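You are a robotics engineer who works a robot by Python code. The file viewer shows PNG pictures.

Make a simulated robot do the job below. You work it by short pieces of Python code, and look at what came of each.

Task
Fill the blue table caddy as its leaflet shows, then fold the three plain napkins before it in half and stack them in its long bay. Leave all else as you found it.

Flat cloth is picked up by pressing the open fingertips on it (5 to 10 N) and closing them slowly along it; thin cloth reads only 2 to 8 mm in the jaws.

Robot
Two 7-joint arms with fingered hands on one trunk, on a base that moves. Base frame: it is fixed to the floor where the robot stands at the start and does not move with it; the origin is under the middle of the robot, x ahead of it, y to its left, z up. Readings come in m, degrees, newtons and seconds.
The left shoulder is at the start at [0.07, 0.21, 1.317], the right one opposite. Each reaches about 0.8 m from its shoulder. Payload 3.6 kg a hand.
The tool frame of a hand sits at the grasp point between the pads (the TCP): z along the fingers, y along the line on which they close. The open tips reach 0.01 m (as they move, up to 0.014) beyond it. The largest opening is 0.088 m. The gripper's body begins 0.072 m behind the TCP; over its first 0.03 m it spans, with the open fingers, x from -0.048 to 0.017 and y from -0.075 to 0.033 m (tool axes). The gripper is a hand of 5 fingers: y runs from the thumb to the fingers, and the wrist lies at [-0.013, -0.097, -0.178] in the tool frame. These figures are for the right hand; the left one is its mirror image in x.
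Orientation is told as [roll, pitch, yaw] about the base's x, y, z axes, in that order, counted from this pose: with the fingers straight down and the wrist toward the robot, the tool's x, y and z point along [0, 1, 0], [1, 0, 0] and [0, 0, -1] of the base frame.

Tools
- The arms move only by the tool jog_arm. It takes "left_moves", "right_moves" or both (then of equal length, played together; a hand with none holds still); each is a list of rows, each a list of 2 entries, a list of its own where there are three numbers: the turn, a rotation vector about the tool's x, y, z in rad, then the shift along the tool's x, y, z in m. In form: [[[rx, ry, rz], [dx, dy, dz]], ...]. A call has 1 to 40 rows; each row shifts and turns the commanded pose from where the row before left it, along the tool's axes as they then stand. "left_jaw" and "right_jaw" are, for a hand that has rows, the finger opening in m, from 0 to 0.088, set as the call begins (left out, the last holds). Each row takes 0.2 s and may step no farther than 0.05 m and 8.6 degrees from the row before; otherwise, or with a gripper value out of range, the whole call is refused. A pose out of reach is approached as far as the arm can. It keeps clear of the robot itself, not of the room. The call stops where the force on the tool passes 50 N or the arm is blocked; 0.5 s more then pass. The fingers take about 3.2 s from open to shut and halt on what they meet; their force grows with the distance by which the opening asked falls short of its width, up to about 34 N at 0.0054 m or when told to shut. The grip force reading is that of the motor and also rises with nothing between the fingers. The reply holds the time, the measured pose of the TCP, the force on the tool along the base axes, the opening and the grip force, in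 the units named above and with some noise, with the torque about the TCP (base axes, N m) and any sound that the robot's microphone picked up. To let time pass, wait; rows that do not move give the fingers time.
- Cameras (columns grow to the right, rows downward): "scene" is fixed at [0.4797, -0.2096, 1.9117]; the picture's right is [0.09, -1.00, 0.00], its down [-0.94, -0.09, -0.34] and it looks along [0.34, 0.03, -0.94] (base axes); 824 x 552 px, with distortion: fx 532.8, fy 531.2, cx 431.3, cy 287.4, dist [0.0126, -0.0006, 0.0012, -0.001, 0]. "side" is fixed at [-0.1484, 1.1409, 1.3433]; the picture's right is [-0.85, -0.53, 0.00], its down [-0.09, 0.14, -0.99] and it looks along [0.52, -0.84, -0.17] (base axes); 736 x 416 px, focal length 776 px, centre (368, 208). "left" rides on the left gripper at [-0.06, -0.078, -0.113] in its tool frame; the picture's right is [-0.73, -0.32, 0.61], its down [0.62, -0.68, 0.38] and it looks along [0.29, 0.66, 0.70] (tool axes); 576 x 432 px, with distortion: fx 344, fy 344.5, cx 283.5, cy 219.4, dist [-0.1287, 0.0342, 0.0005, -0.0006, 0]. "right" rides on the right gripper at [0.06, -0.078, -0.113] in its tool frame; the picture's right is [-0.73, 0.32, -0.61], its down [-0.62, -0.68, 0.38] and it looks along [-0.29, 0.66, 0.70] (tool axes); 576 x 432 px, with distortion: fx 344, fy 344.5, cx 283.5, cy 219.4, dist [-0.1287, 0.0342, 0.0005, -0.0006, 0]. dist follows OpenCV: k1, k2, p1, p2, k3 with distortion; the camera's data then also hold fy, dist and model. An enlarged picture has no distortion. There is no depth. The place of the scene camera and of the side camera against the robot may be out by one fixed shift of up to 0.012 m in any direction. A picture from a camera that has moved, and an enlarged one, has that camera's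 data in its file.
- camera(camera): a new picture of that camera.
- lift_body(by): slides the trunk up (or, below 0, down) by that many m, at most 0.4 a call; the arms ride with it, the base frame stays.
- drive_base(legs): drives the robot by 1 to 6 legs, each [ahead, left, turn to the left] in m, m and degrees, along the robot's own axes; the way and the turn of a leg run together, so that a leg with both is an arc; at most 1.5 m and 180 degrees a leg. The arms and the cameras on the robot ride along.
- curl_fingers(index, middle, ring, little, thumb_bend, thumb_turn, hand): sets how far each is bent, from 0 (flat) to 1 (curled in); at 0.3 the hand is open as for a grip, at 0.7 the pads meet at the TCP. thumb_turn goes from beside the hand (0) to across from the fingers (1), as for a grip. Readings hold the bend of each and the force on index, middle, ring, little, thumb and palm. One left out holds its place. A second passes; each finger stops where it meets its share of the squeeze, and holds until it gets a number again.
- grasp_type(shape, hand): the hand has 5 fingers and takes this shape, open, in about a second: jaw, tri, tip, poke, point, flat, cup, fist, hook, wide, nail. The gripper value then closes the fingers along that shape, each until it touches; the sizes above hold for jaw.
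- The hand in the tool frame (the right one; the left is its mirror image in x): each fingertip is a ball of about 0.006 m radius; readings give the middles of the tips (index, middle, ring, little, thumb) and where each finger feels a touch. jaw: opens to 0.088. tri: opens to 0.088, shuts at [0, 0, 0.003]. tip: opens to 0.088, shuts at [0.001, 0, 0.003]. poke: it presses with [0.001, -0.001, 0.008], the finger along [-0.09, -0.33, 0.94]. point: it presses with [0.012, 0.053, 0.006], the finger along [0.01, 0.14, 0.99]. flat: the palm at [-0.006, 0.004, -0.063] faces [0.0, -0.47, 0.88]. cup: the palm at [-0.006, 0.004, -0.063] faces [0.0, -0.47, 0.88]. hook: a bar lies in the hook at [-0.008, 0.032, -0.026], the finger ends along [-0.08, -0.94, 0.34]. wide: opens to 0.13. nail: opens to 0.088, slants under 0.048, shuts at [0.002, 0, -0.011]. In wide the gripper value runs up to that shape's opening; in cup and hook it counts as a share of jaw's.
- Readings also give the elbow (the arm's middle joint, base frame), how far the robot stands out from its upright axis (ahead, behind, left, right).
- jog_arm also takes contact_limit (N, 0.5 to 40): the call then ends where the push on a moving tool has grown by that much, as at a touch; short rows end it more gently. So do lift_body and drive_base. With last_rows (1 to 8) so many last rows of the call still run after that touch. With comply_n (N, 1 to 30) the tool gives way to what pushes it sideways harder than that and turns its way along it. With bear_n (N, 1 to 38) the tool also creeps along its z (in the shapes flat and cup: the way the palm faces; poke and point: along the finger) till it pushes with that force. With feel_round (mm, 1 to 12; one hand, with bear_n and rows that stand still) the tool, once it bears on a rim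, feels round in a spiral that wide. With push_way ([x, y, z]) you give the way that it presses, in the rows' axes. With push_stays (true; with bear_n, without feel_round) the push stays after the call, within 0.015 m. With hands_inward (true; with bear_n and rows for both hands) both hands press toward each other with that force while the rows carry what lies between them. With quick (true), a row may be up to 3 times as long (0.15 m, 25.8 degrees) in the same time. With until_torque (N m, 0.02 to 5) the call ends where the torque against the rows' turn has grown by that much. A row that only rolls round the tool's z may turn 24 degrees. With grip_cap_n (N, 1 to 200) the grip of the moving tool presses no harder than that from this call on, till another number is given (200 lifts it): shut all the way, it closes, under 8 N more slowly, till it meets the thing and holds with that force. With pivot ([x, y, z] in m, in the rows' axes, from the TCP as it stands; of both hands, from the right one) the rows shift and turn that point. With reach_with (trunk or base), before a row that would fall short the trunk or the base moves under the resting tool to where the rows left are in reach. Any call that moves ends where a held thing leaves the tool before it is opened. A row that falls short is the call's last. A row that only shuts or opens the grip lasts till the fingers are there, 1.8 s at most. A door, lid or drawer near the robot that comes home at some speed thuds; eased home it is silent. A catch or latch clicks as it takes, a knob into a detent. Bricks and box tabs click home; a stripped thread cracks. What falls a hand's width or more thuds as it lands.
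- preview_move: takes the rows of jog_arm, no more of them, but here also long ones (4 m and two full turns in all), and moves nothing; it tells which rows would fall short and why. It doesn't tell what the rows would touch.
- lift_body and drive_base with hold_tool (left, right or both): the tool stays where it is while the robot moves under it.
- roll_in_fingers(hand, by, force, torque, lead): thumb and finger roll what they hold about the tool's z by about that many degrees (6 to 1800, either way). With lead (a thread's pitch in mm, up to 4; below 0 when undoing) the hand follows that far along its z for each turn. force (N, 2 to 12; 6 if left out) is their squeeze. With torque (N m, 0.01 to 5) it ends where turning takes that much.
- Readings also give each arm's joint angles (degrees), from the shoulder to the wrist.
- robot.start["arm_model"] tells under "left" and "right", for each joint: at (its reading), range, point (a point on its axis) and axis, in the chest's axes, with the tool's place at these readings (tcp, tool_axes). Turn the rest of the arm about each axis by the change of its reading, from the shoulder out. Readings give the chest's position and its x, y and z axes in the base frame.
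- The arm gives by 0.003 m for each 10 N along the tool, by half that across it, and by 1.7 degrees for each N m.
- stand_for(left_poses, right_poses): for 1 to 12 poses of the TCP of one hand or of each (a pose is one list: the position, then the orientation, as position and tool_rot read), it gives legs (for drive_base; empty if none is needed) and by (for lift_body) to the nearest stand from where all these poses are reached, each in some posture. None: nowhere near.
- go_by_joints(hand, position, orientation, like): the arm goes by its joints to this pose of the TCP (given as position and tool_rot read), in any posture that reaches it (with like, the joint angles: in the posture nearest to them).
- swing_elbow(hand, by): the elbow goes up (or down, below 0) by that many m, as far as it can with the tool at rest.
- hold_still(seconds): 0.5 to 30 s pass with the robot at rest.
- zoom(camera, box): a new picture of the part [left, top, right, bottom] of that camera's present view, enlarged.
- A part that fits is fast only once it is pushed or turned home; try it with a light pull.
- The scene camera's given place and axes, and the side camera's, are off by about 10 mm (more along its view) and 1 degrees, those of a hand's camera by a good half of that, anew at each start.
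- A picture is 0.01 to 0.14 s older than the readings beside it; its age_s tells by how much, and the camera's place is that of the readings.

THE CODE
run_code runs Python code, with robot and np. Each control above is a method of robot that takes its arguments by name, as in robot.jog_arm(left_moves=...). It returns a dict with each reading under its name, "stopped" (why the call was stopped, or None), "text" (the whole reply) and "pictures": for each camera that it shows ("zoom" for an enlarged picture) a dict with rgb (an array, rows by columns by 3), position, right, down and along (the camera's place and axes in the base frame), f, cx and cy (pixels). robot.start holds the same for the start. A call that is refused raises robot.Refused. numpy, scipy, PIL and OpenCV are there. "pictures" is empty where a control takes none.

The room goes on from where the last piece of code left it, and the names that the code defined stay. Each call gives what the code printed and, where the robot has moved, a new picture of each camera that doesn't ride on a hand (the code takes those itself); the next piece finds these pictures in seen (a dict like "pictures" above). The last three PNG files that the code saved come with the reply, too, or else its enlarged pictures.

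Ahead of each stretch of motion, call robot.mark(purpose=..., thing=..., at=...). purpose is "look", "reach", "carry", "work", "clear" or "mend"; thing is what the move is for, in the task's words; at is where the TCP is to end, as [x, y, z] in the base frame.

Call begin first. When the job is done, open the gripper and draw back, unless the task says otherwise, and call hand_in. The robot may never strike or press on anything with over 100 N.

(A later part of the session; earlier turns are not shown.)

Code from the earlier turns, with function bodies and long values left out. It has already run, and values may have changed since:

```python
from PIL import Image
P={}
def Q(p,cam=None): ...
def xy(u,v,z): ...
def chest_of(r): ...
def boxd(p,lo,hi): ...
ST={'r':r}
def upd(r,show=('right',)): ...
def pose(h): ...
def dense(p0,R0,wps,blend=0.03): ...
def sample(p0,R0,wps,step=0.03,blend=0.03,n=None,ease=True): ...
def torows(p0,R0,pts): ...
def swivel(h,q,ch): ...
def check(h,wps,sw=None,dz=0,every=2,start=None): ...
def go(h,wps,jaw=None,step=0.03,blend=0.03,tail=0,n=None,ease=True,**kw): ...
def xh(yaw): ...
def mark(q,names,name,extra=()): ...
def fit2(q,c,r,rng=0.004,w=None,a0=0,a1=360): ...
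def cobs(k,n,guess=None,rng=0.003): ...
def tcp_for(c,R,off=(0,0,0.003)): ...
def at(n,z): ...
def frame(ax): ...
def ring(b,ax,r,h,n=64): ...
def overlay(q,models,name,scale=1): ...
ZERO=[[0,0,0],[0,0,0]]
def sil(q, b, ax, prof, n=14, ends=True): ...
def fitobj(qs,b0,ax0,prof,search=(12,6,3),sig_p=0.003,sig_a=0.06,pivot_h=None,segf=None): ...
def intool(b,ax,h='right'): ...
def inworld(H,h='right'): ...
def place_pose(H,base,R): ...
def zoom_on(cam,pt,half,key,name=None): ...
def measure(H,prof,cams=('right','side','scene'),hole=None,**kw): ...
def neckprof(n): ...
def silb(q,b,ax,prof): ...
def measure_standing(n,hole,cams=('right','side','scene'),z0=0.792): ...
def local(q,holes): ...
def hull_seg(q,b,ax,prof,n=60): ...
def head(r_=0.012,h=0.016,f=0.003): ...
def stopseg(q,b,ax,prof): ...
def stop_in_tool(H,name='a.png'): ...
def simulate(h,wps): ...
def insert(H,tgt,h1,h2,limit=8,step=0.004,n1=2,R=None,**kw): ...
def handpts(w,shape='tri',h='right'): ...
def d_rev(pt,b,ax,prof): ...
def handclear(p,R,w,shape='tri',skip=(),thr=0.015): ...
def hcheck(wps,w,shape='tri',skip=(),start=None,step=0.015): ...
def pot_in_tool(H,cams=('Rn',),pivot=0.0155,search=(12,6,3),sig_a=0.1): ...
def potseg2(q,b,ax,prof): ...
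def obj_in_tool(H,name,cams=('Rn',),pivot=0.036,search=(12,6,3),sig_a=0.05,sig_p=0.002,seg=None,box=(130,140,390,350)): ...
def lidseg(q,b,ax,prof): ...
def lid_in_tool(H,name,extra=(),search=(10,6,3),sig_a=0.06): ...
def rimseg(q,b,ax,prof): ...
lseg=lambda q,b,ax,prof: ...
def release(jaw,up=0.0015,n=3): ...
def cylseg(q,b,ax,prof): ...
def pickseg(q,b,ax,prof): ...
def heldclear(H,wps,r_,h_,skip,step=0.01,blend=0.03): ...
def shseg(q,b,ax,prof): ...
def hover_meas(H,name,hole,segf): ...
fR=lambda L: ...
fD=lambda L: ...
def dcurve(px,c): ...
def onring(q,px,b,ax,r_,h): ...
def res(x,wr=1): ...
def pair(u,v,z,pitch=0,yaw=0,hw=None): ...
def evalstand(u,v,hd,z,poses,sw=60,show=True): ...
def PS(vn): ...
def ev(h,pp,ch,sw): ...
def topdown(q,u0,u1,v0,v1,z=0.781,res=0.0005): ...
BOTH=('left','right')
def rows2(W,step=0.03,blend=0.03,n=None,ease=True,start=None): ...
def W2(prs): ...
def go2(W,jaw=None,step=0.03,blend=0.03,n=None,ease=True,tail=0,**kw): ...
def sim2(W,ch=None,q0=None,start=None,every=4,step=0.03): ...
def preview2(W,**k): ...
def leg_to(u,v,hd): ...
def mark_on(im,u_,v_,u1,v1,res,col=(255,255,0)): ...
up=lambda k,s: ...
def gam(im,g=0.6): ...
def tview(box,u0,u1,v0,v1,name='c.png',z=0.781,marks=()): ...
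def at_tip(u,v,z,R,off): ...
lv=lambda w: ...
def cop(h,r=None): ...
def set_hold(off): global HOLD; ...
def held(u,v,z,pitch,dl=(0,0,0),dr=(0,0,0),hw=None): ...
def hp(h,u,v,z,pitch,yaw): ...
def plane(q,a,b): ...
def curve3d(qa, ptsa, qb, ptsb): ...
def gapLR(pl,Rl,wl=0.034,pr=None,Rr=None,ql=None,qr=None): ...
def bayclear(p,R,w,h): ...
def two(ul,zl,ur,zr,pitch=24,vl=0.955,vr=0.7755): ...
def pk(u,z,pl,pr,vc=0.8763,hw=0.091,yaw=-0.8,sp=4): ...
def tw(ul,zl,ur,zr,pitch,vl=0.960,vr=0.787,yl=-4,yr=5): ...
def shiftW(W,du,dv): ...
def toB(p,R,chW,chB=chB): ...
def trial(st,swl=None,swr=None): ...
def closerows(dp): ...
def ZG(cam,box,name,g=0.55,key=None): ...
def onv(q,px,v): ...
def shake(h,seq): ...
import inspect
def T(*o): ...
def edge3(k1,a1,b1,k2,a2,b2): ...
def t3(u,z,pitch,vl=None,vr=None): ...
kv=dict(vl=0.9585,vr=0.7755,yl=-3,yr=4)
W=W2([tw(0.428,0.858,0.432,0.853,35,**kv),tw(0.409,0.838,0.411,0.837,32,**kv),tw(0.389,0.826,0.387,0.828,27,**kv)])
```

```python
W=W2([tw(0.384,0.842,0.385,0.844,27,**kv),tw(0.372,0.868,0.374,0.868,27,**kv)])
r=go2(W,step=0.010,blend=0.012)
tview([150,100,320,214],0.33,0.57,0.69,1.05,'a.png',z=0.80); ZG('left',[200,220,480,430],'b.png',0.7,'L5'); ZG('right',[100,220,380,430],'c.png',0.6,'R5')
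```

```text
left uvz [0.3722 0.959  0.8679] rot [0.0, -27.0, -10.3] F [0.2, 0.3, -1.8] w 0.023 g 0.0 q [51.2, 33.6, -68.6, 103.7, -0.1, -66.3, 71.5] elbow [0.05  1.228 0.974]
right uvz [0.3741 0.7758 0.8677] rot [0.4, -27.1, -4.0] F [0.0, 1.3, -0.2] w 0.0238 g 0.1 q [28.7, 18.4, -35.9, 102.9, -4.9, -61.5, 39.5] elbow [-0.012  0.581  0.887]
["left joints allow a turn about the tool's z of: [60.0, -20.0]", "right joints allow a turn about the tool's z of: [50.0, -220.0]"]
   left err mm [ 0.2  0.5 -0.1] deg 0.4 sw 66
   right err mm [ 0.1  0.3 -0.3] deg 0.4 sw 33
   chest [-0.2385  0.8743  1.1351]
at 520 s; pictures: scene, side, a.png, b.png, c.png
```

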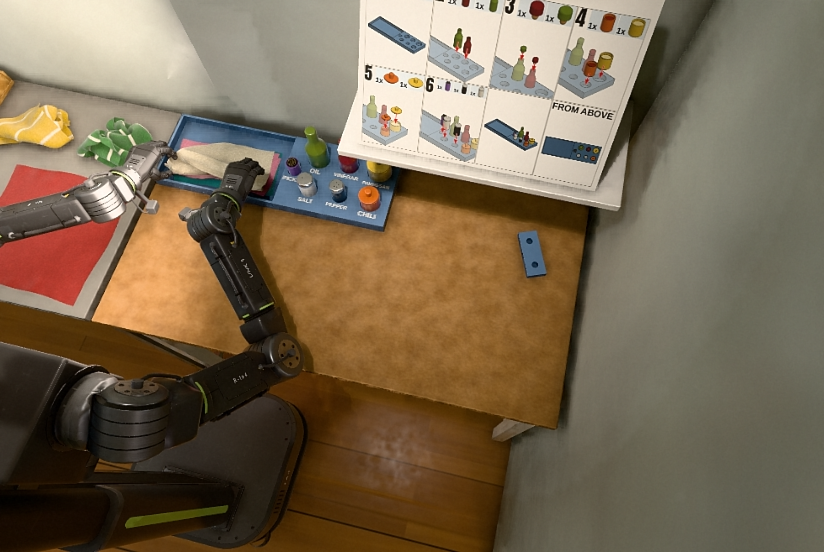

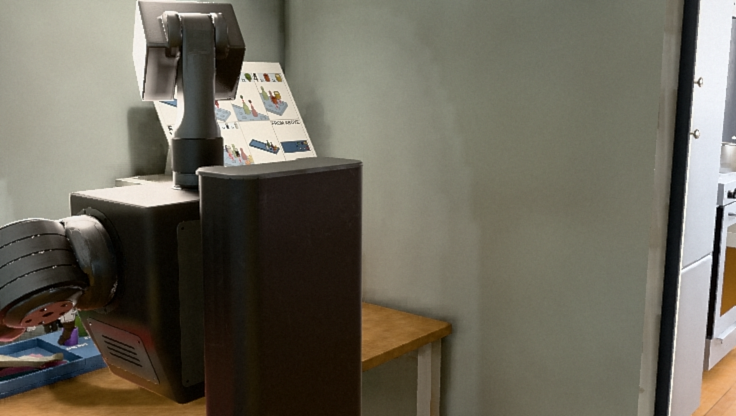

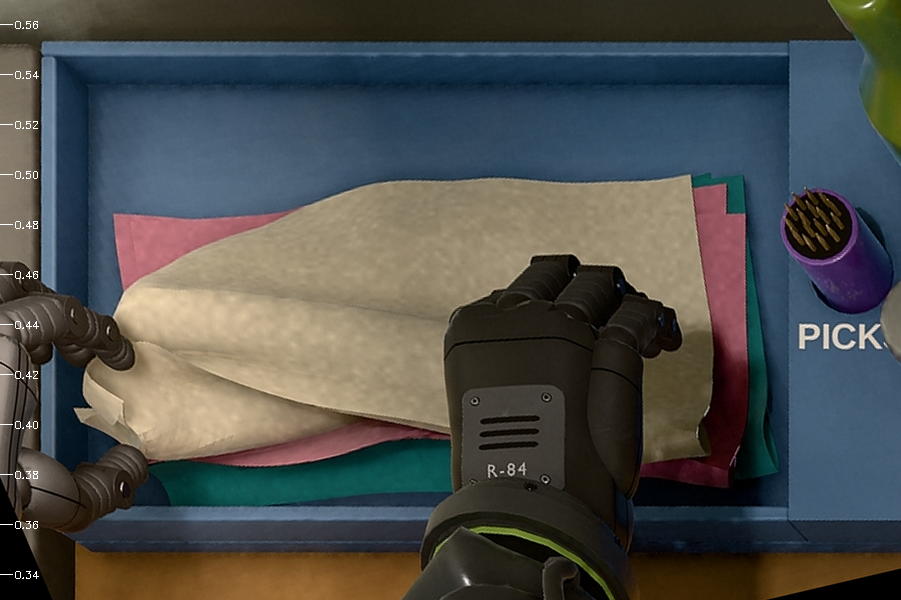

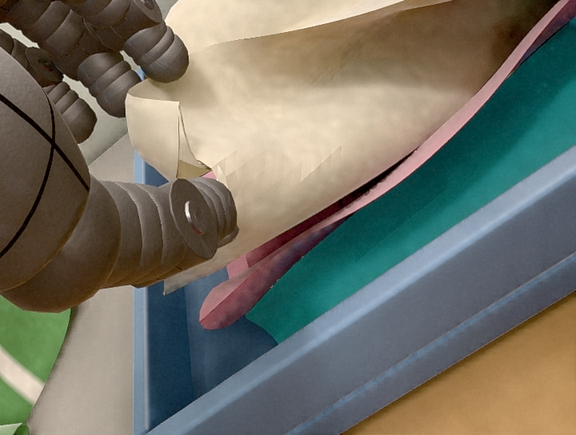

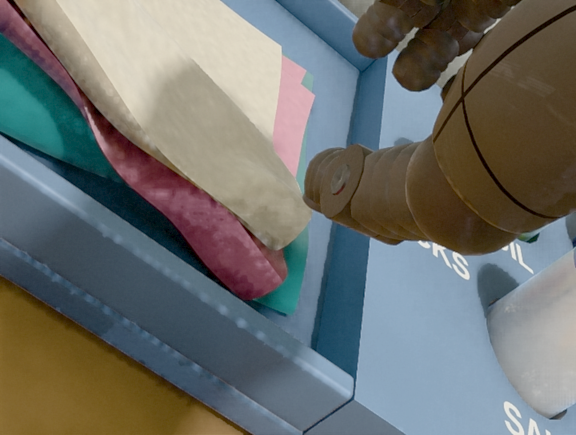

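```python
print(ST['r']['left_fingertips'],ST['r']['left_bend'],ST['r']['left_finger forces'])
ZG('scene',[155,132,205,182],'a.png',0.8,'S5'); ZG('left',[215,215,335,305],'b.png',0.7,'L6'); ZG('scene',[240,145,294,195],'c.png',0.6,'S6')
```

```text
[[-0.0042, 0.0185, 0.0035], [0.0086, 0.0182, 0.0035], [0.0234, 0.0187, -0.0004], [0.036, 0.02, -0.0094], [-0.0008, -0.0194, 0.0031]] [0.59, 0.59, 0.59, 0.59, 0.59, 1.0] [0.0, 0.0, 0.1, 0.0, 0.0, 0.1]
at 520 s; pictures: a.png, b.png, c.png
```

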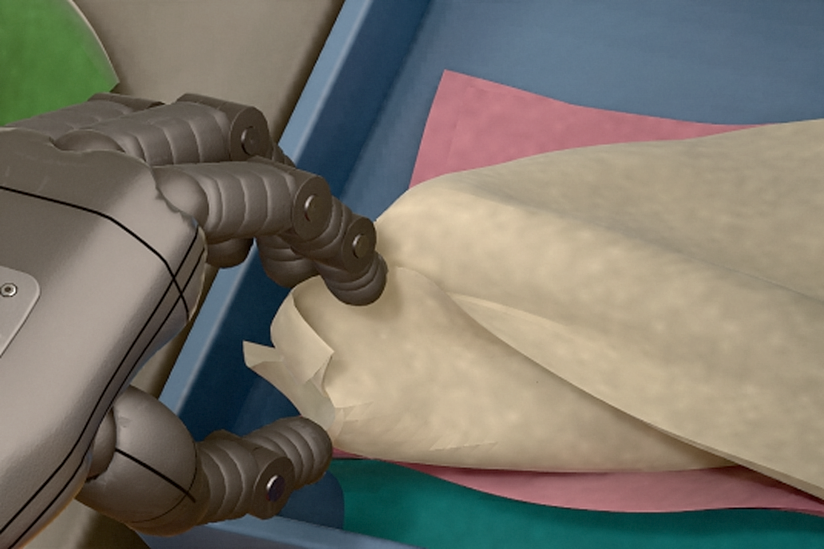

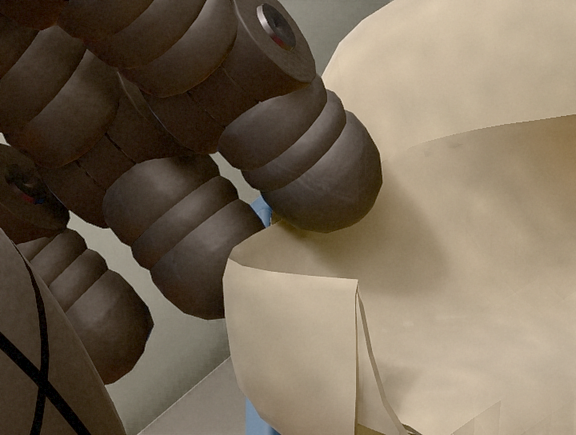

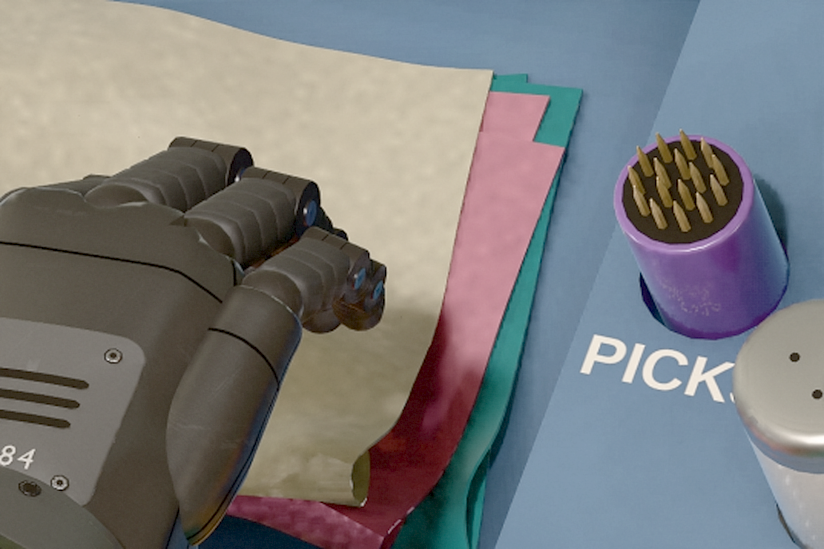

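```python
W={'left':[hp('left',0.41,0.946,0.885,28,-3),hp('left',0.455,0.938,0.889,30,-3)],
   'right':[hp('right',0.355,0.755,0.885,27,4),hp('right',0.325,0.715,0.905,27,4)]}
sim2(W,step=0.012,every=3)
robot.mark(purpose='mend',thing='white napkin',at=xy(0.455,0.938,0.889).tolist())
r=go2(W,step=0.011,blend=0.02,tail=1)
ZG('scene',[160,105,300,198],'a.png',0.8,'S4'); ZG('left',[200,220,480,430],'b.png',0.7,'L5'); ZG('scene',[172,112,232,162],'c.png',0.8,'S5')
```

```text
0 | l [0.38, 0.96, 0.87] e0.000 [52, 33, -69, 102, 0, -66, 71] sw66 wall0.24 sh0.41 | r [0.37, 0.77, 0.87] e0.000 [29, 19, -36, 103, -4, -62, 39] sw33 wall0.25 sh0.24 gap0.030
 3 | l [0.4, 0.95, 0.88] e0.000 [54, 30, -68, 97, 2, -63, 70] sw66 wall0.22 sh0.40 | r [0.36, 0.75, 0.88] e0.000 [27, 23, -34, 109, -2, -65, 38] sw35 wall0.26 sh0.23 gap0.051
 6 | l [0.43, 0.94, 0.89] e0.000 [57, 26, -68, 88, 2, -59, 69] sw65 wall0.19 sh0.38 | r [0.34, 0.73, 0.9] e0.000 [25, 27, -31, 115, 2, -66, 38] sw37 wall0.28 sh0.21 gap0.094
 9 | l [0.45, 0.94, 0.89] e0.000 [59, 23, -68, 82, 1, -56, 68] sw65 wall0.17 sh0.38 | r [0.33, 0.71, 0.91] e0.000 [23, 30, -29, 119, 4, -67, 38] sw39 wall0.29 sh0.20 gap0.126
left uvz [0.4546 0.9374 0.8893] rot [0.0, -29.7, -10.8] F [0.0, 0.7, -1.7] w 0.023 g 0.1 q [59.0, 23.8, -68.8, 83.0, 2.1, -56.0, 68.6] elbow [0.087 1.179 0.995]
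right uvz [0.325  0.7141 0.9058] rot [-0.2, -26.7, -3.7] F [0.1, 0.9, 0.3] w 0.0238 g 0.0 q [23.7, 30.5, -29.8, 119.7, 4.3, -68.2, 37.9] elbow [-0.044  0.518  0.897]
["left joints allow a turn about the tool's z of: [50.0, -40.0]", "right joints allow a turn about the tool's z of: [40.0, -240.0]"]
   left err mm [-0.4 -0.6  0.3] deg 0.3 sw 66
   right err mm [-0.  -0.9  0.8] deg 0.4 sw 40
   chest [-0.2384  0.8738  1.1359]
at 523 s; pictures: scene, side, a.png, b.png, c.png
```

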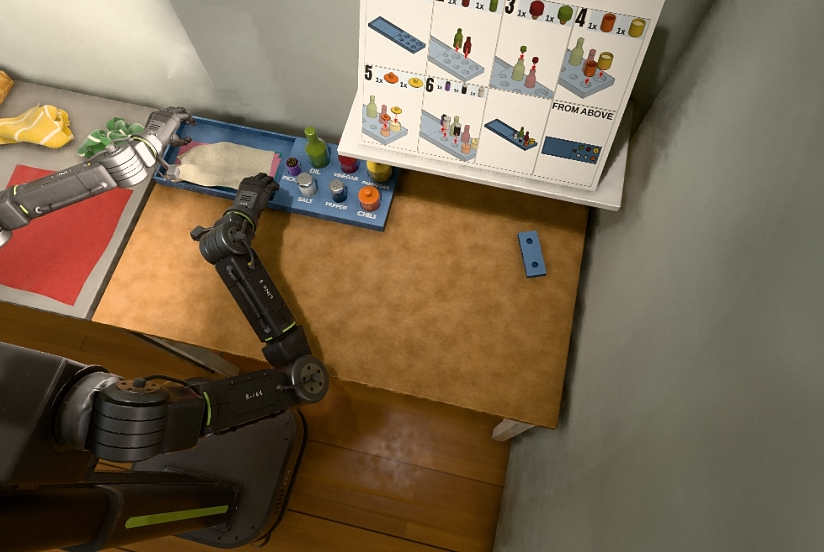

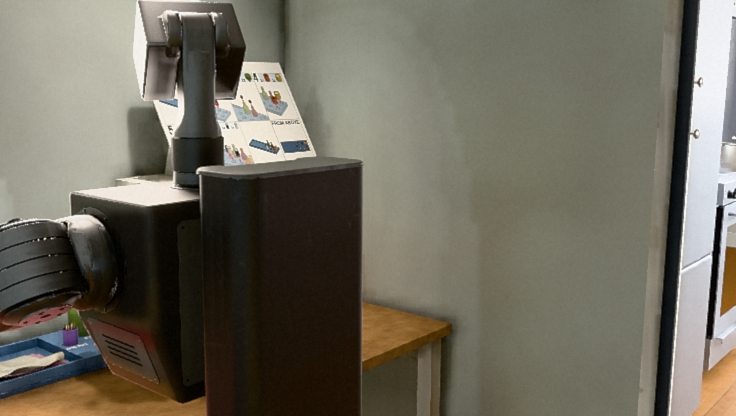

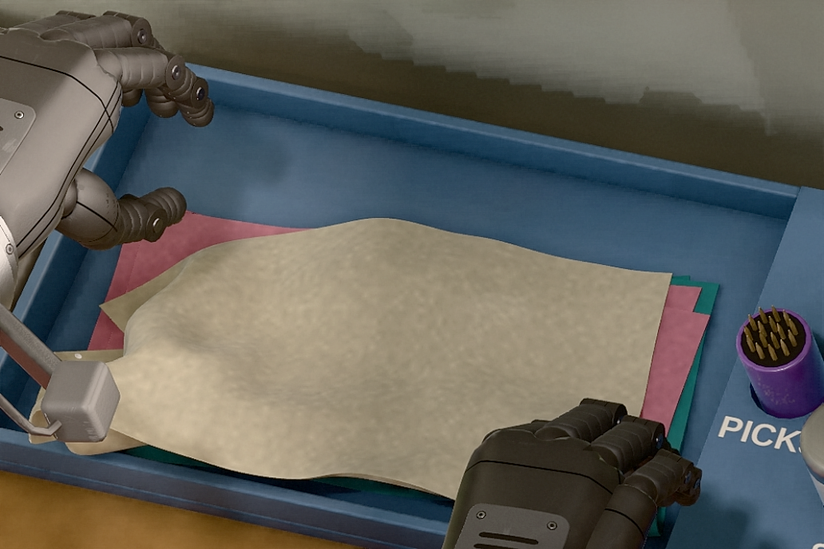

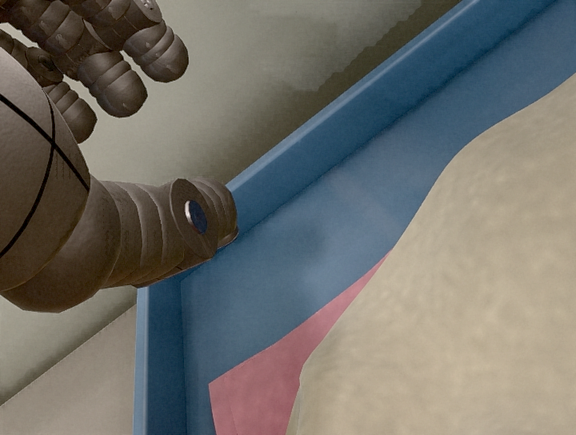

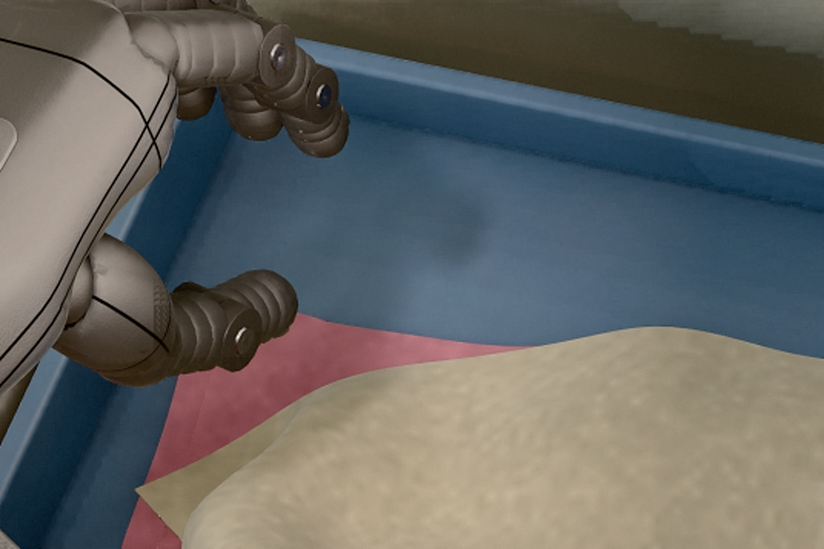

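```python
tview([150,100,320,214],0.33,0.57,0.69,1.05,'a.png',z=0.80); ZG('scene',[158,148,208,192],'b.png',0.8,'S5'); ZG('side',[0,335,100,392],'c.png',0.6,'D5')
```

```text
at 523 s; pictures: a.png, b.png, c.png
```

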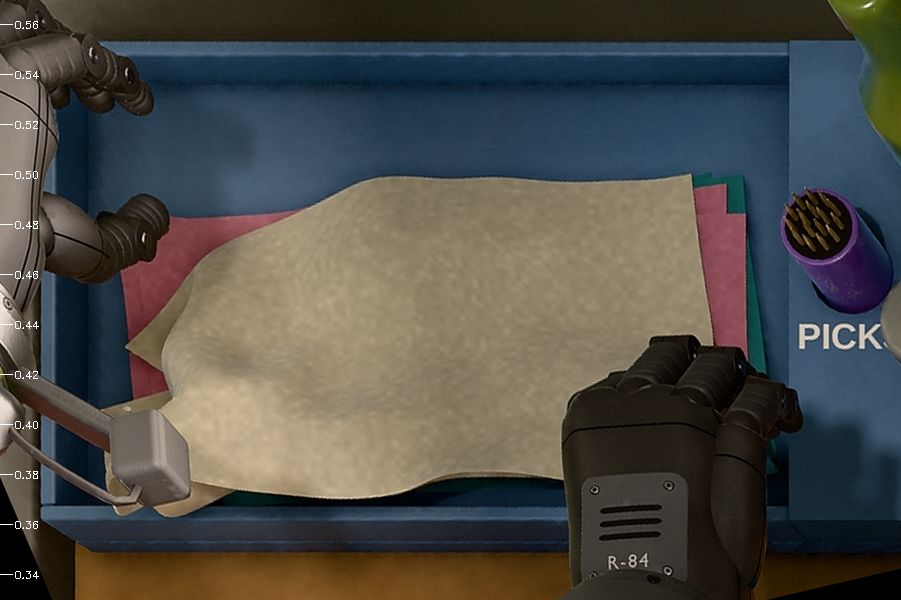

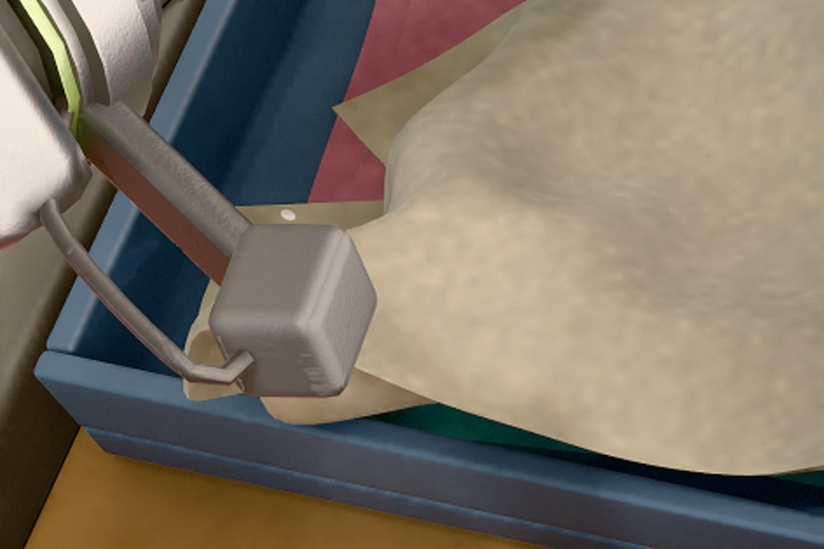

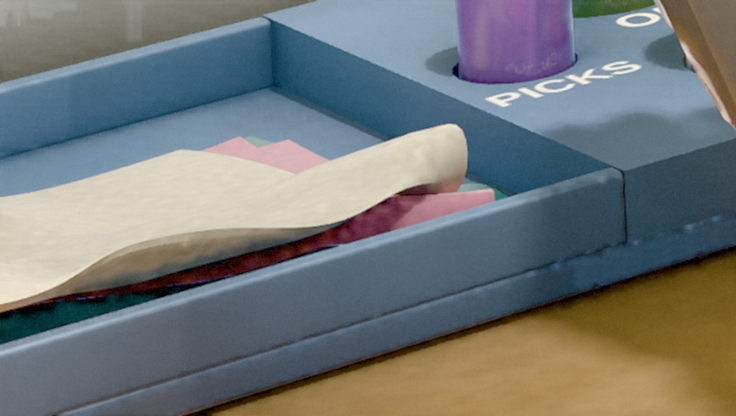

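```python
robot.mark(purpose='mend',thing='white napkin',at=xy(0.352,0.997,0.866).tolist())
wps=[hp('left',0.40,0.975,0.882,24,-3),hp('left',0.352,0.997,0.866,20,-3)]
simulate('left',wps) if False else None
r=go('left',wps,jaw=0.036,step=0.02)
ZG('scene',[155,145,210,195],'a.png',0.8,'S5'); ZG('left',[230,250,430,400],'b.png',0.7,'L5'); ZG('left',[0,0,576,432],'c.png',0.7,'L4')
```

```text
left uvz [0.3525 0.9969 0.8655] rot [-0.1, -20.4, -10.7] F [0.5, 0.3, -0.8] w 0.034 g 0.1 q [52.2, 41.0, -68.0, 108.4, 10.6, -66.3, 68.2] elbow [0.037 1.261 0.992]
["left joints allow a turn about the tool's z of: [60.0, -20.0]"]
  err mm [ 0.5 -0.1 -0.5] deg 0.4 sw 70 shelf (np.float64(0.448), 'cam') chest z 1.1362
at 525 s; pictures: scene, side, a.png, b.png, c.png
```

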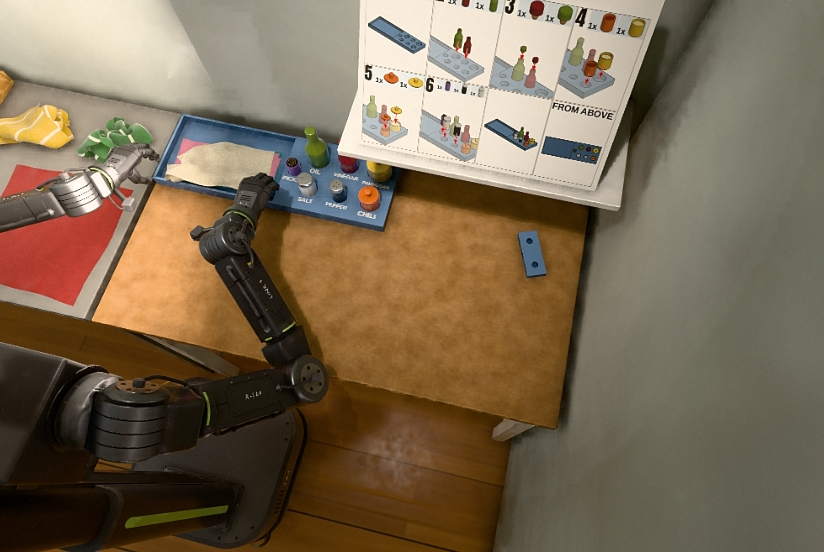

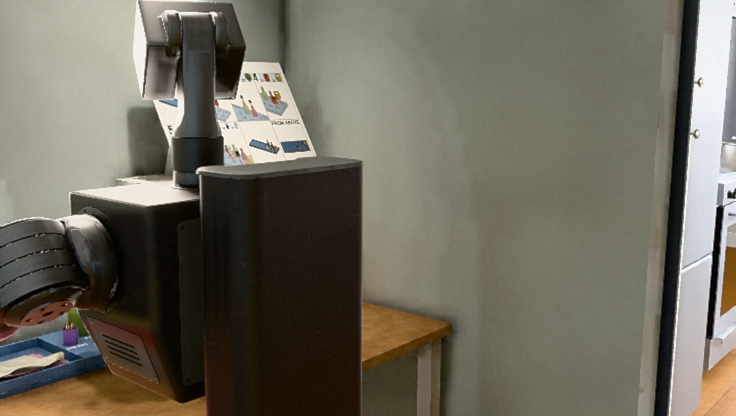

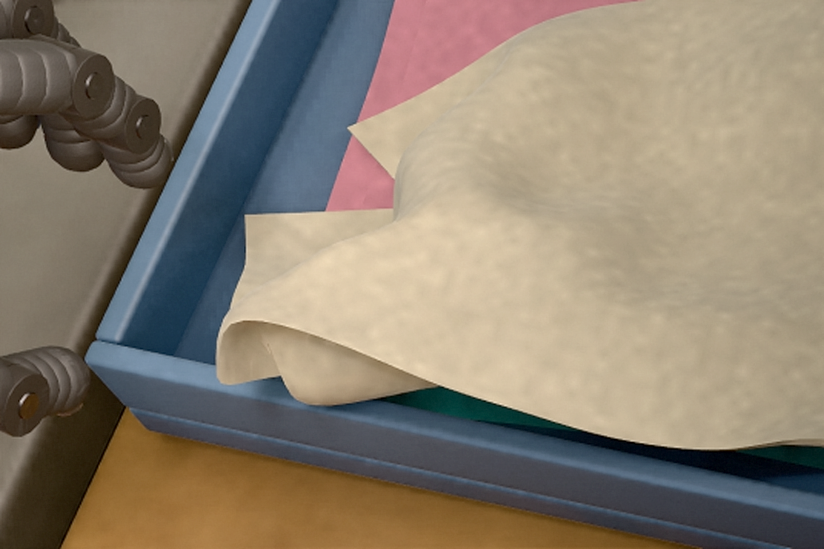

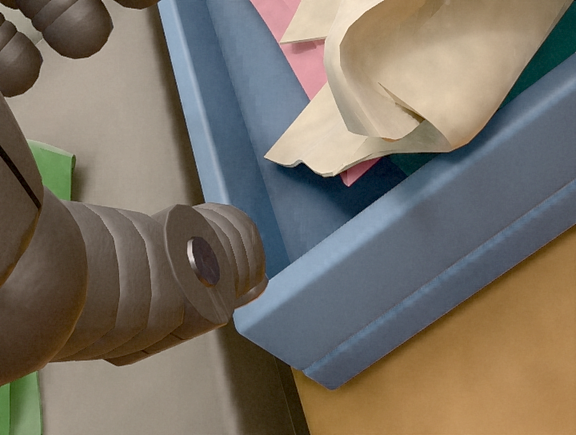

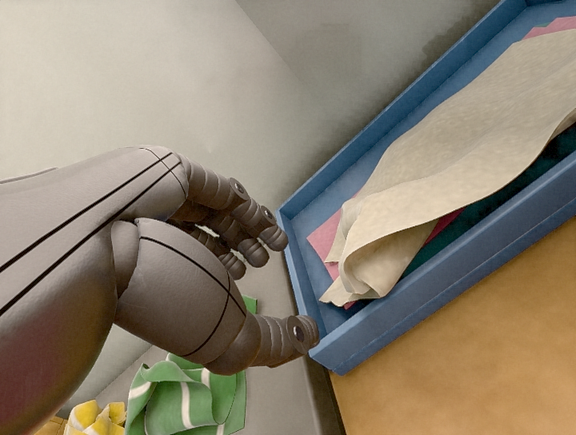

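```python
ZG('left',[305,190,465,310],'a.png',0.9,'L6'); ZG('left',[315,245,405,312],'b.png',1.0,'L7'); ZG('scene',[162,162,196,186],'c.png',1.0,'S6')
```

```text
at 525 s; pictures: a.png, b.png, c.png
```

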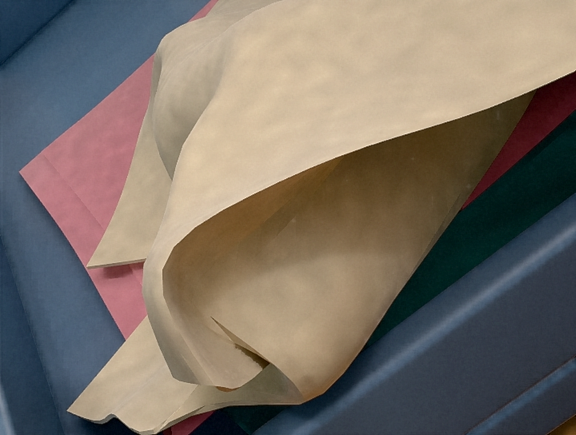

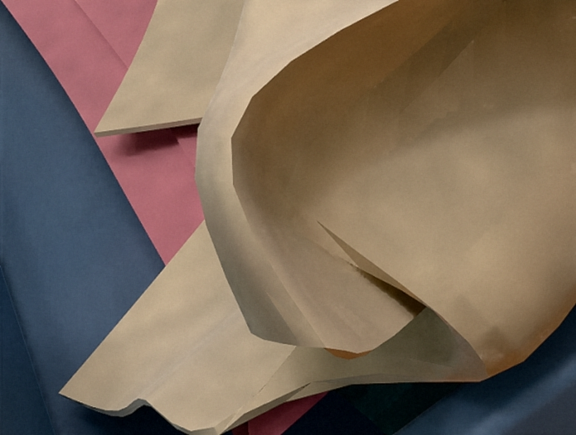

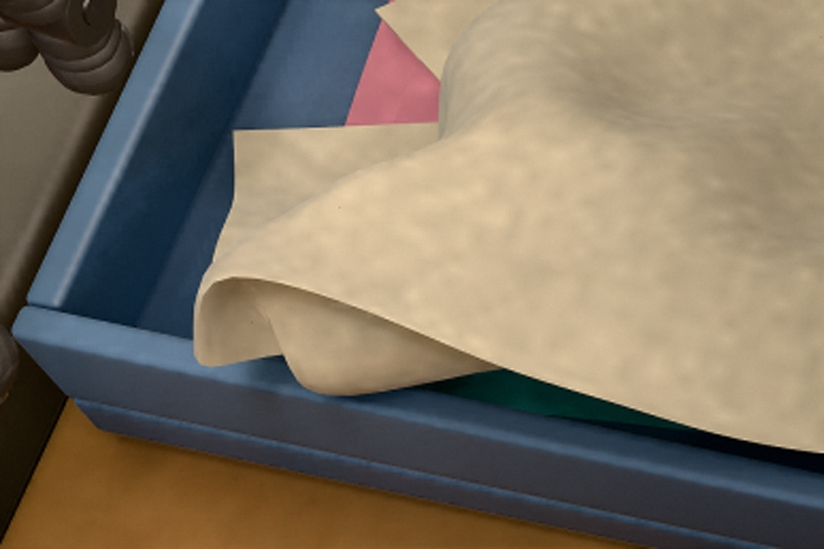

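```python
def ZE(cam,box,name,key,lo=2,hi=99.5,n=4):
    ims=[]
    for i in range(n):
        p=robot.zoom(camera=cam,box=box)['pictures']['zoom']; ims.append(p['rgb'].astype(float))
    im=np.mean(ims,0); P[key]=p
    g=im.mean(2); m=(im[...,0]>im[...,2]*1.1)&(im[...,1]>im[...,0]*0.8)
    a,b=np.percentile(g[m],[lo,hi])
    Image.fromarray((np.clip((im-a)/(b-a),0,1)*255).astype(np.uint8)).save(name)
ZE('scene',[225,138,290,182],'a.png','S6',10,99.9,3)
ZG('right',[60,130,330,332],'b.png',0.7,'R5')
ZG('left',[430,10,576,120],'c.png',0.8,'L8')
```

```text
at 525 s; pictures: a.png, b.png, c.png
```

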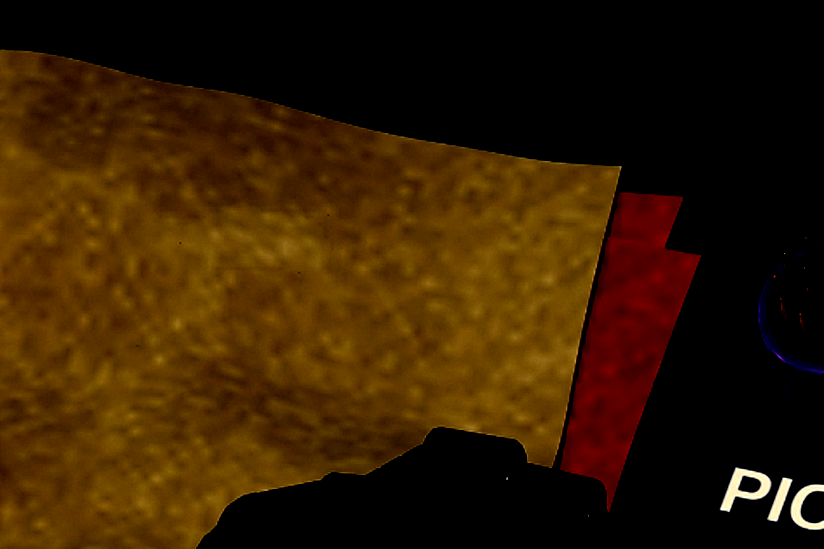

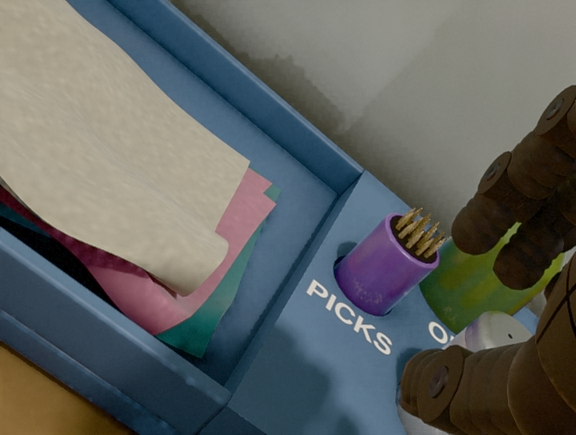

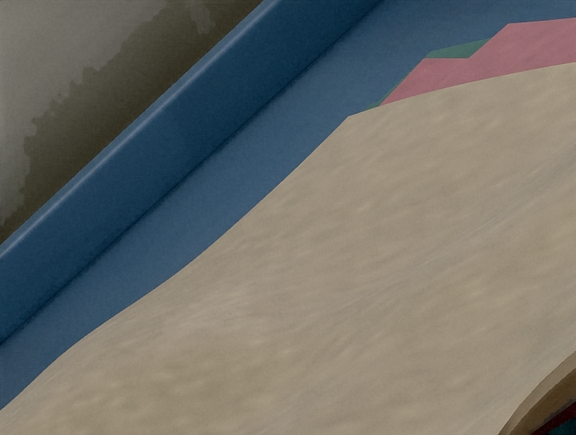

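```python
ZG('scene',[160,140,214,190],'a.png',1.0,'S7')
print('A');A_=T(('L6',87,267),('S5',348,128))
print('B');B_=T(('L6',67,411),('S5',246,215))
print('pink TL');T(('L6',20,173),('S4',0,0)) if False else None
print('hood tip');T(('L7',297,345),('S6',207,366)); T(('L7',480,380),('S6',315,393))
print('A far edge'); curve3d(Q('S5'),[(380,114),(420,95),(460,70),(500,46),(540,24),(600,7)],Q('L6'),[(87,267),(110,215),(130,160),(147,105),(155,60),(165,37),(200,15)])
print('A left edge'); curve3d(Q('S5'),[(370,152),(393,178)],Q('L6'),[(87,267),(145,262)])
print('B far edge'); curve3d(Q('S5'),[(290,213),(340,210),(390,208)],Q('L6'),[(67,411),(146,316)])
print('crease'); curve3d(Q('S5'),[(230,328),(260,321),(320,338),(400,370),(500,410),(600,438)],Q('L6'),[(162,300),(163,262),(200,225),(260,192),(350,150),(450,120),(575,72)])
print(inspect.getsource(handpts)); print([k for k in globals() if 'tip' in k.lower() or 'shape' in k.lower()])
```

```text
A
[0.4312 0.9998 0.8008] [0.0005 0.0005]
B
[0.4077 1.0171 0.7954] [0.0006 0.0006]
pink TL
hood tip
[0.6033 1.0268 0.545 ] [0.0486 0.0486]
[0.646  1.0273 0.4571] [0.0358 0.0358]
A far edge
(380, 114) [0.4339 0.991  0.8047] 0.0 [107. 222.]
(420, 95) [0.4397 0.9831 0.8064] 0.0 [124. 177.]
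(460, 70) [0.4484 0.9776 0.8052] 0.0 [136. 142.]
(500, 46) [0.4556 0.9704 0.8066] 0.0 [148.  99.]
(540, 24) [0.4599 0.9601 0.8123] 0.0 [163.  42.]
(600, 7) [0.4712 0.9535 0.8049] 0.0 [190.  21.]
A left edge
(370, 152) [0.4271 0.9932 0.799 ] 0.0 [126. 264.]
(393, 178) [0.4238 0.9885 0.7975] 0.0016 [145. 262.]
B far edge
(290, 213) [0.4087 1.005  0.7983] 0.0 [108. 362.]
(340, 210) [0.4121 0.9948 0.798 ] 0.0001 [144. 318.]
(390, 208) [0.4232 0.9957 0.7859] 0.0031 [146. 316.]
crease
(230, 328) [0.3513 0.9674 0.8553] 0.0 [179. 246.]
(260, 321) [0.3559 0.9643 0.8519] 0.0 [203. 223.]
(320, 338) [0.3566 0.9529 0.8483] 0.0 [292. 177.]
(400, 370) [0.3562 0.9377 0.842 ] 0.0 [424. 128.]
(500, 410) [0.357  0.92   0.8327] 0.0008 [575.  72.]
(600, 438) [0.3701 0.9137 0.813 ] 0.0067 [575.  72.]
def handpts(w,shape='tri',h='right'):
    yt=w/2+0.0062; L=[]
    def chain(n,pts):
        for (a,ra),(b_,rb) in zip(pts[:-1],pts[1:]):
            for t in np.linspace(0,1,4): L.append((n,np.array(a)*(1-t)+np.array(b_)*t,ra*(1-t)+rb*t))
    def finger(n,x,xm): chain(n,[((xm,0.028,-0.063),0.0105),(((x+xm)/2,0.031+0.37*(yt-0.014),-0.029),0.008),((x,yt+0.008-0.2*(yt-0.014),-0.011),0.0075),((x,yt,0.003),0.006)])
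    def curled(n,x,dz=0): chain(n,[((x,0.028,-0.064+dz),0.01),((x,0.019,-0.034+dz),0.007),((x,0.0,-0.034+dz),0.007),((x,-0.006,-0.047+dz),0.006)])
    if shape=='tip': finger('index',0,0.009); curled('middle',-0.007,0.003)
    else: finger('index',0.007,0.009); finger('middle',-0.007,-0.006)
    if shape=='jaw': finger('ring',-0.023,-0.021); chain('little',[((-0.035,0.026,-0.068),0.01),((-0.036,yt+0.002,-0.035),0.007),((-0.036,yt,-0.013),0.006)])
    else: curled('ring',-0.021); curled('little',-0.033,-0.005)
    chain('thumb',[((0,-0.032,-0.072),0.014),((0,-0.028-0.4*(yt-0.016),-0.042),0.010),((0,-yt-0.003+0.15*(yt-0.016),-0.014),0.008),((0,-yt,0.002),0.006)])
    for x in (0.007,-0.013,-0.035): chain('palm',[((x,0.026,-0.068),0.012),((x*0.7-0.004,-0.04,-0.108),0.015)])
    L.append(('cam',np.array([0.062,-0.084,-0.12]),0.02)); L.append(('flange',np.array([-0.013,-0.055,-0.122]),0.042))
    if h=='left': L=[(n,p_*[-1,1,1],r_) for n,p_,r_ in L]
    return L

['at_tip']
at 525 s; pictures: a.png
```

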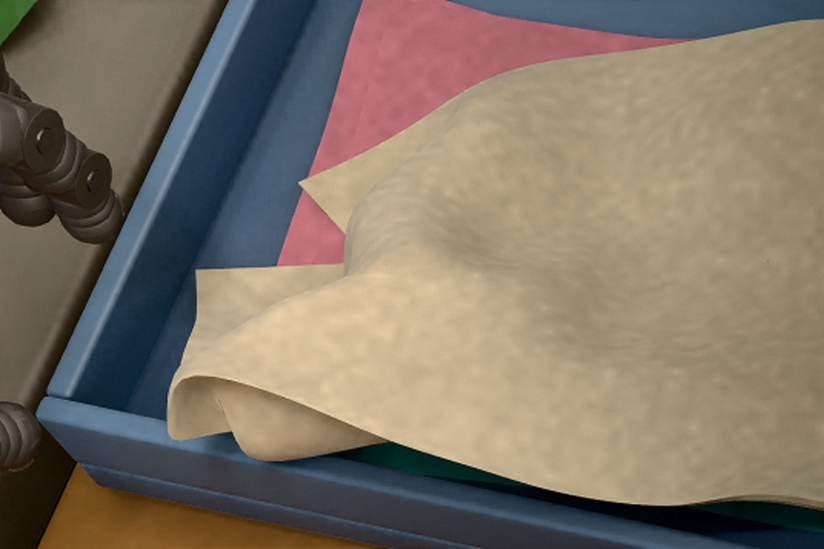

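```python
print('ridge'); curve3d(Q('S5'),[(520,35),(480,65),(450,95),(420,128),(400,165),(394,205)],Q('L6'),[(200,15),(165,37),(155,60),(152,110),(160,150),(172,178)])
print('hood back'); curve3d(Q('S5'),[(394,220),(340,242),(290,268),(240,305)],Q('L6'),[(260,5),(225,40),(215,85),(185,140),(172,190),(150,250),(145,290)])
T(('L7',297,345),('S7',174,438)); T(('L7',480,380),('S7',258,459))
ZG('left',[325,175,415,243],'a.png',1.0,'L9')
```

```text
ridge
(520, 35) [0.4557 0.9627 0.8132] 0.0 [157.  56.]
(480, 65) [0.4416 0.9626 0.8216] 0.0003 [155.  60.]
(450, 95) [0.4291 0.9613 0.8291] 0.0001 [155.  60.]
(420, 128) [0.4148 0.9582 0.8387] 0.0 [160.  49.]
(400, 165) [0.4146 0.9713 0.8202] 0.0 [166. 164.]
(394, 205) [0.3889 0.948  0.8533] 0.0012 [200.  15.]
hood back
(394, 220) [0.3861 0.9471 0.8504] 0.0 [232.  33.]
(340, 242) [0.3798 0.958  0.8477] 0.0 [198. 116.]
(290, 268) [0.3716 0.9662 0.8473] 0.0 [173. 186.]
(240, 305) [0.3563 0.9666 0.8566] 0.0 [164. 212.]
[0.3473 0.9767 0.8387] [0.0015 0.0015]
[0.3574 0.9729 0.8149] [0.0012 0.0012]
at 525 s; pictures: a.png
```

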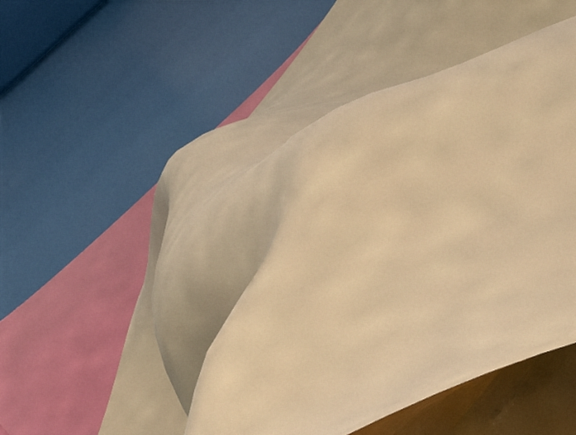

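```python
ch=chest_of(ST['r'])
print([ (k,ST['r'][k]) for k in ST['r'] if 'trunk' in k])
for yaw,pit in [(55,15),(70,15),(70,25),(80,20)]:
    W={'right':[hp('right',0.38,0.84,0.90,22,yaw*0.5),hp('right',0.43,0.945,0.86,pit,yaw),hp('right',0.435,0.955,0.819,pit,yaw)],
       'left':[hp('left',0.32,1.05,0.895,25,-10),hp('left',0.29,1.10,0.93,35,-20),hp('left',0.285,1.11,0.935,35,-20)]}
    print('==',yaw,pit); q=sim2(W,step=0.03,every=5)
    st={h:W[h][-1] for h in BOTH}
    W_={'right':[hp('right',0.43,0.93,0.94,pit+10,yaw-10),hp('right',0.41,0.86,1.07,50,40),hp('right',0.39,0.83,1.14,60,30)],'left':[hp('left',0.285,1.11,0.94,40,-25),hp('left',0.29,1.09,0.95,45,-30),hp('left',0.29,1.07,0.96,50,-35)]}
    sim2(W_,q0=q,start=st,step=0.03,every=6)
```

```text
[('trunk travel left (down, up)', [-0.671, 0.269])]
== 55 15
 0 | l [0.35, 1.0, 0.87] e0.000 [52, 41, -68, 109, 11, -66, 68] sw70 wall0.26 sh0.45 | r [0.33, 0.72, 0.91] e0.000 [25, 30, -31, 118, 6, -67, 37] sw40 wall0.29 sh0.20 gap0.132
 5 | l [0.32, 1.05, 0.89] e0.000 [50, 57, -66, 119, 12, -55, 67] sw78 wall0.29 sh0.52 | r [0.38, 0.84, 0.9] e0.000 [42, 20, -42, 96, 26, -57, 19] sw41 wall0.21 sh0.22 gap0.136
10 | l [0.29, 1.1, 0.93] e0.000 [43, 75, -62, 125, 5, -32, 73] sw88 wall0.33 sh0.60 | r [0.43, 0.95, 0.85] e0.000 [61, -1, -50, 43, 68, -45, -34] sw43 wall0.12 sh0.23 gap0.219
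12 | l [0.29, 1.11, 0.94] e0.000 [42, 78, -61, 126, 4, -29, 75] sw91 wall0.34 sh0.61 | r [0.44, 0.96, 0.82] e0.000 [61, -6, -49, 33, 71, -42, -42] sw41 wall0.12 sh0.25 gap0.236
 0 | l [0.28, 1.11, 0.94] e0.000 [42, 78, -60, 126, 3, -28, 75] sw91 wall0.34 sh0.61 | r [0.43, 0.95, 0.83] e0.000 [61, -3, -49, 38, 69, -42, -38] sw42 wall0.12 sh0.25 gap0.235
 6 | l [0.29, 1.1, 0.95] e0.000 [33, 77, -52, 123, -15, -16, 89] sw90 wall0.33 sh0.62 | r [0.42, 0.91, 0.99] e0.000 [56, 15, -46, 82, 48, -42, 0] sw44 wall0.17 sh0.18 gap0.254
12 | l [0.29, 1.07, 0.96] e0.000 [22, 70, -39, 120, -29, -7, 96] sw82 wall0.32 sh0.61 | r [0.39, 0.83, 1.13] e0.000 [46, 19, -28, 107, 26, -41, 16] sw33 wall0.23 sh0.18 gap0.297
13 | l [0.29, 1.07, 0.96] e0.000 [21, 70, -38, 120, -29, -6, 96] sw82 wall0.32 sh0.61 | r [0.39, 0.83, 1.14] e0.000 [46, 18, -27, 108, 24, -41, 17] sw32 wall0.23 sh0.18 gap0.298
== 70 15
 0 | l [0.35, 1.0, 0.87] e0.000 [52, 41, -68, 108, 11, -66, 68] sw70 wall0.26 sh0.45 | r [0.33, 0.72, 0.91] e0.000 [25, 30, -31, 118, 6, -67, 37] sw40 wall0.29 sh0.20 gap0.133
 5 | l [0.32, 1.04, 0.89] e0.000 [50, 55, -66, 119, 12, -56, 67] sw77 wall0.29 sh0.51 | r [0.38, 0.84, 0.9] e0.000 [45, 23, -44, 93, 38, -52, 10] sw45 wall0.21 sh0.20 gap0.147
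10 | l [0.3, 1.09, 0.92] e0.000 [44, 72, -62, 125, 6, -35, 71] sw87 wall0.32 sh0.58 | r [0.43, 0.94, 0.86] e0.000 [65, -1, -49, 37, 82, -53, -54] sw44 wall0.11 sh0.21 gap0.236
13 | l [0.29, 1.11, 0.94] e0.000 [42, 78, -61, 126, 4, -29, 75] sw91 wall0.34 sh0.61 | r [0.44, 0.96, 0.82] e0.025 [71, -14, -49, 6, 96, -52, -78] sw-136 wall0.12 sh0.25 gap0.254
 0 | l [0.28, 1.11, 0.94] e0.000 [42, 78, -60, 126, 3, -28, 75] sw91 wall0.34 sh0.61 | r [0.43, 0.95, 0.83] e0.018 [71, -13, -50, 6, 97, -52, -77] sw-135 wall0.12 sh0.25 gap0.258
 6 | l [0.29, 1.1, 0.95] e0.000 [33, 77, -52, 123, -15, -16, 89] sw90 wall0.33 sh0.62 | r [0.42, 0.91, 0.99] e1.368 [170, 53, -21, 2, 109, -81, -172] sw123 wall0.15 sh0.38 gap0.301
12 | l [0.29, 1.07, 0.96] e0.000 [22, 70, -39, 120, -29, -7, 96] sw82 wall0.32 sh0.61 | r [0.39, 0.83, 1.13] e1.176 [170, 30, -16, 2, 114, -81, -172] sw124 wall0.33 sh0.42 gap0.301
13 | l [0.29, 1.07, 0.96] e0.000 [21, 70, -38, 120, -29, -6, 96] sw82 wall0.32 sh0.61 | r [0.39, 0.83, 1.14] e1.151 [170, 26, -18, 2, 111, -81, -172] sw129 wall0.36 sh0.42 gap0.301
== 70 25
 0 | l [0.35, 1.0, 0.87] e0.000 [52, 41, -68, 108, 11, -66, 68] sw70 wall0.26 sh0.45 | r [0.33, 0.72, 0.91] e0.000 [25, 30, -31, 118, 6, -67, 37] sw40 wall0.29 sh0.20 gap0.133
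 5 | l [0.32, 1.04, 0.89] e0.000 [50, 55, -66, 119, 12, -56, 67] sw77 wall0.29 sh0.51 | r [0.38, 0.84, 0.9] e0.000 [44, 23, -43, 93, 38, -52, 10] sw45 wall0.21 sh0.20 gap0.147
10 | l [0.3, 1.09, 0.92] e0.000 [44, 72, -62, 125, 6, -35, 71] sw87 wall0.32 sh0.58 | r [0.43, 0.94, 0.86] e0.000 [61, 2, -47, 41, 90, -49, -61] sw42 wall0.12 sh0.21 gap0.245
13 | l [0.29, 1.11, 0.94] e0.000 [42, 78, -61, 126, 4, -29, 75] sw91 wall0.34 sh0.61 | r [0.44, 0.96, 0.82] e0.018 [63, -8, -40, 19, 94, -51, -81] sw33 wall0.12 sh0.25 gap0.269
 0 | l [0.28, 1.11, 0.94] e0.000 [42, 78, -60, 126, 3, -28, 75] sw91 wall0.34 sh0.61 | r [0.43, 0.95, 0.83] e0.010 [64, -8, -39, 18, 95, -50, -81] sw33 wall0.12 sh0.24 gap0.272
 6 | l [0.29, 1.1, 0.95] e0.000 [33, 77, -52, 123, -15, -16, 89] sw90 wall0.33 sh0.62 | r [0.42, 0.91, 0.99] e0.000 [55, 16, -44, 77, 73, -36, -26] sw43 wall0.16 sh0.17 gap0.279
12 | l [0.29, 1.07, 0.96] e0.000 [22, 70, -39, 120, -29, -7, 96] sw82 wall0.32 sh0.61 | r [0.39, 0.83, 1.13] e0.000 [46, 18, -27, 107, 26, -41, 14] sw31 wall0.23 sh0.18 gap0.297
13 | l [0.29, 1.07, 0.96] e0.000 [21, 70, -38, 120, -29, -6, 96] sw82 wall0.32 sh0.61 | r [0.39, 0.83, 1.14] e0.000 [45, 17, -26, 108, 24, -42, 15] sw30 wall0.23 sh0.18 gap0.298
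== 80 20
 0 | l [0.35, 1.0, 0.87] e0.000 [52, 41, -68, 108, 11, -66, 68] sw70 wall0.26 sh0.45 | r [0.33, 0.72, 0.91] e0.000 [25, 30, -30, 118, 6, -67, 37] sw40 wall0.29 sh0.20 gap0.134
 5 | l [0.33, 1.04, 0.89] e0.000 [50, 54, -66, 118, 12, -57, 67] sw76 wall0.29 sh0.50 | r [0.38, 0.83, 0.9] e0.000 [44, 25, -43, 95, 41, -51, 8] sw46 wall0.21 sh0.19 gap0.155
10 | l [0.3, 1.08, 0.92] e0.000 [46, 69, -63, 124, 8, -39, 70] sw85 wall0.32 sh0.57 | r [0.42, 0.92, 0.87] e0.000 [62, 5, -48, 44, 88, -54, -58] sw45 wall0.12 sh0.19 gap0.243
14 | l [0.29, 1.11, 0.94] e0.000 [42, 78, -61, 126, 4, -29, 75] sw91 wall0.34 sh0.61 | r [0.44, 0.95, 0.82] e0.045 [65, -8, -44, 19, 94, -59, -82] sw38 wall0.13 sh0.24 gap0.269
 0 | l [0.28, 1.11, 0.94] e0.000 [42, 78, -60, 126, 3, -28, 75] sw91 wall0.34 sh0.61 | r [0.43, 0.95, 0.83] e0.039 [65, -8, -44, 19, 94, -59, -81] sw38 wall0.12 sh0.24 gap0.272
 6 | l [0.29, 1.1, 0.95] e0.000 [33, 77, -52, 123, -15, -16, 89] sw90 wall0.33 sh0.62 | r [0.42, 0.91, 0.99] e1.246 [170, -23, -17, 2, 118, -81, -172] sw-95 wall0.55 sh0.47 gap0.263
12 | l [0.29, 1.07, 0.96] e0.000 [22, 70, -39, 120, -29, -7, 96] sw82 wall0.32 sh0.61 | r [0.39, 0.83, 1.13] e1.186 [170, -23, -2, 2, 134, -81, -172] sw-111 wall0.59 sh0.47 gap0.267
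13 | l [0.29, 1.07, 0.96] e0.000 [21, 70, -38, 120, -29, -6, 96] sw82 wall0.32 sh0.61 | r [0.39, 0.83, 1.14] e1.183 [170, -23, 1, 2, 136, -81, -172] sw-114 wall0.59 sh0.47 gap0.268
at 525 s; pictures: none, as the robot has not moved
```

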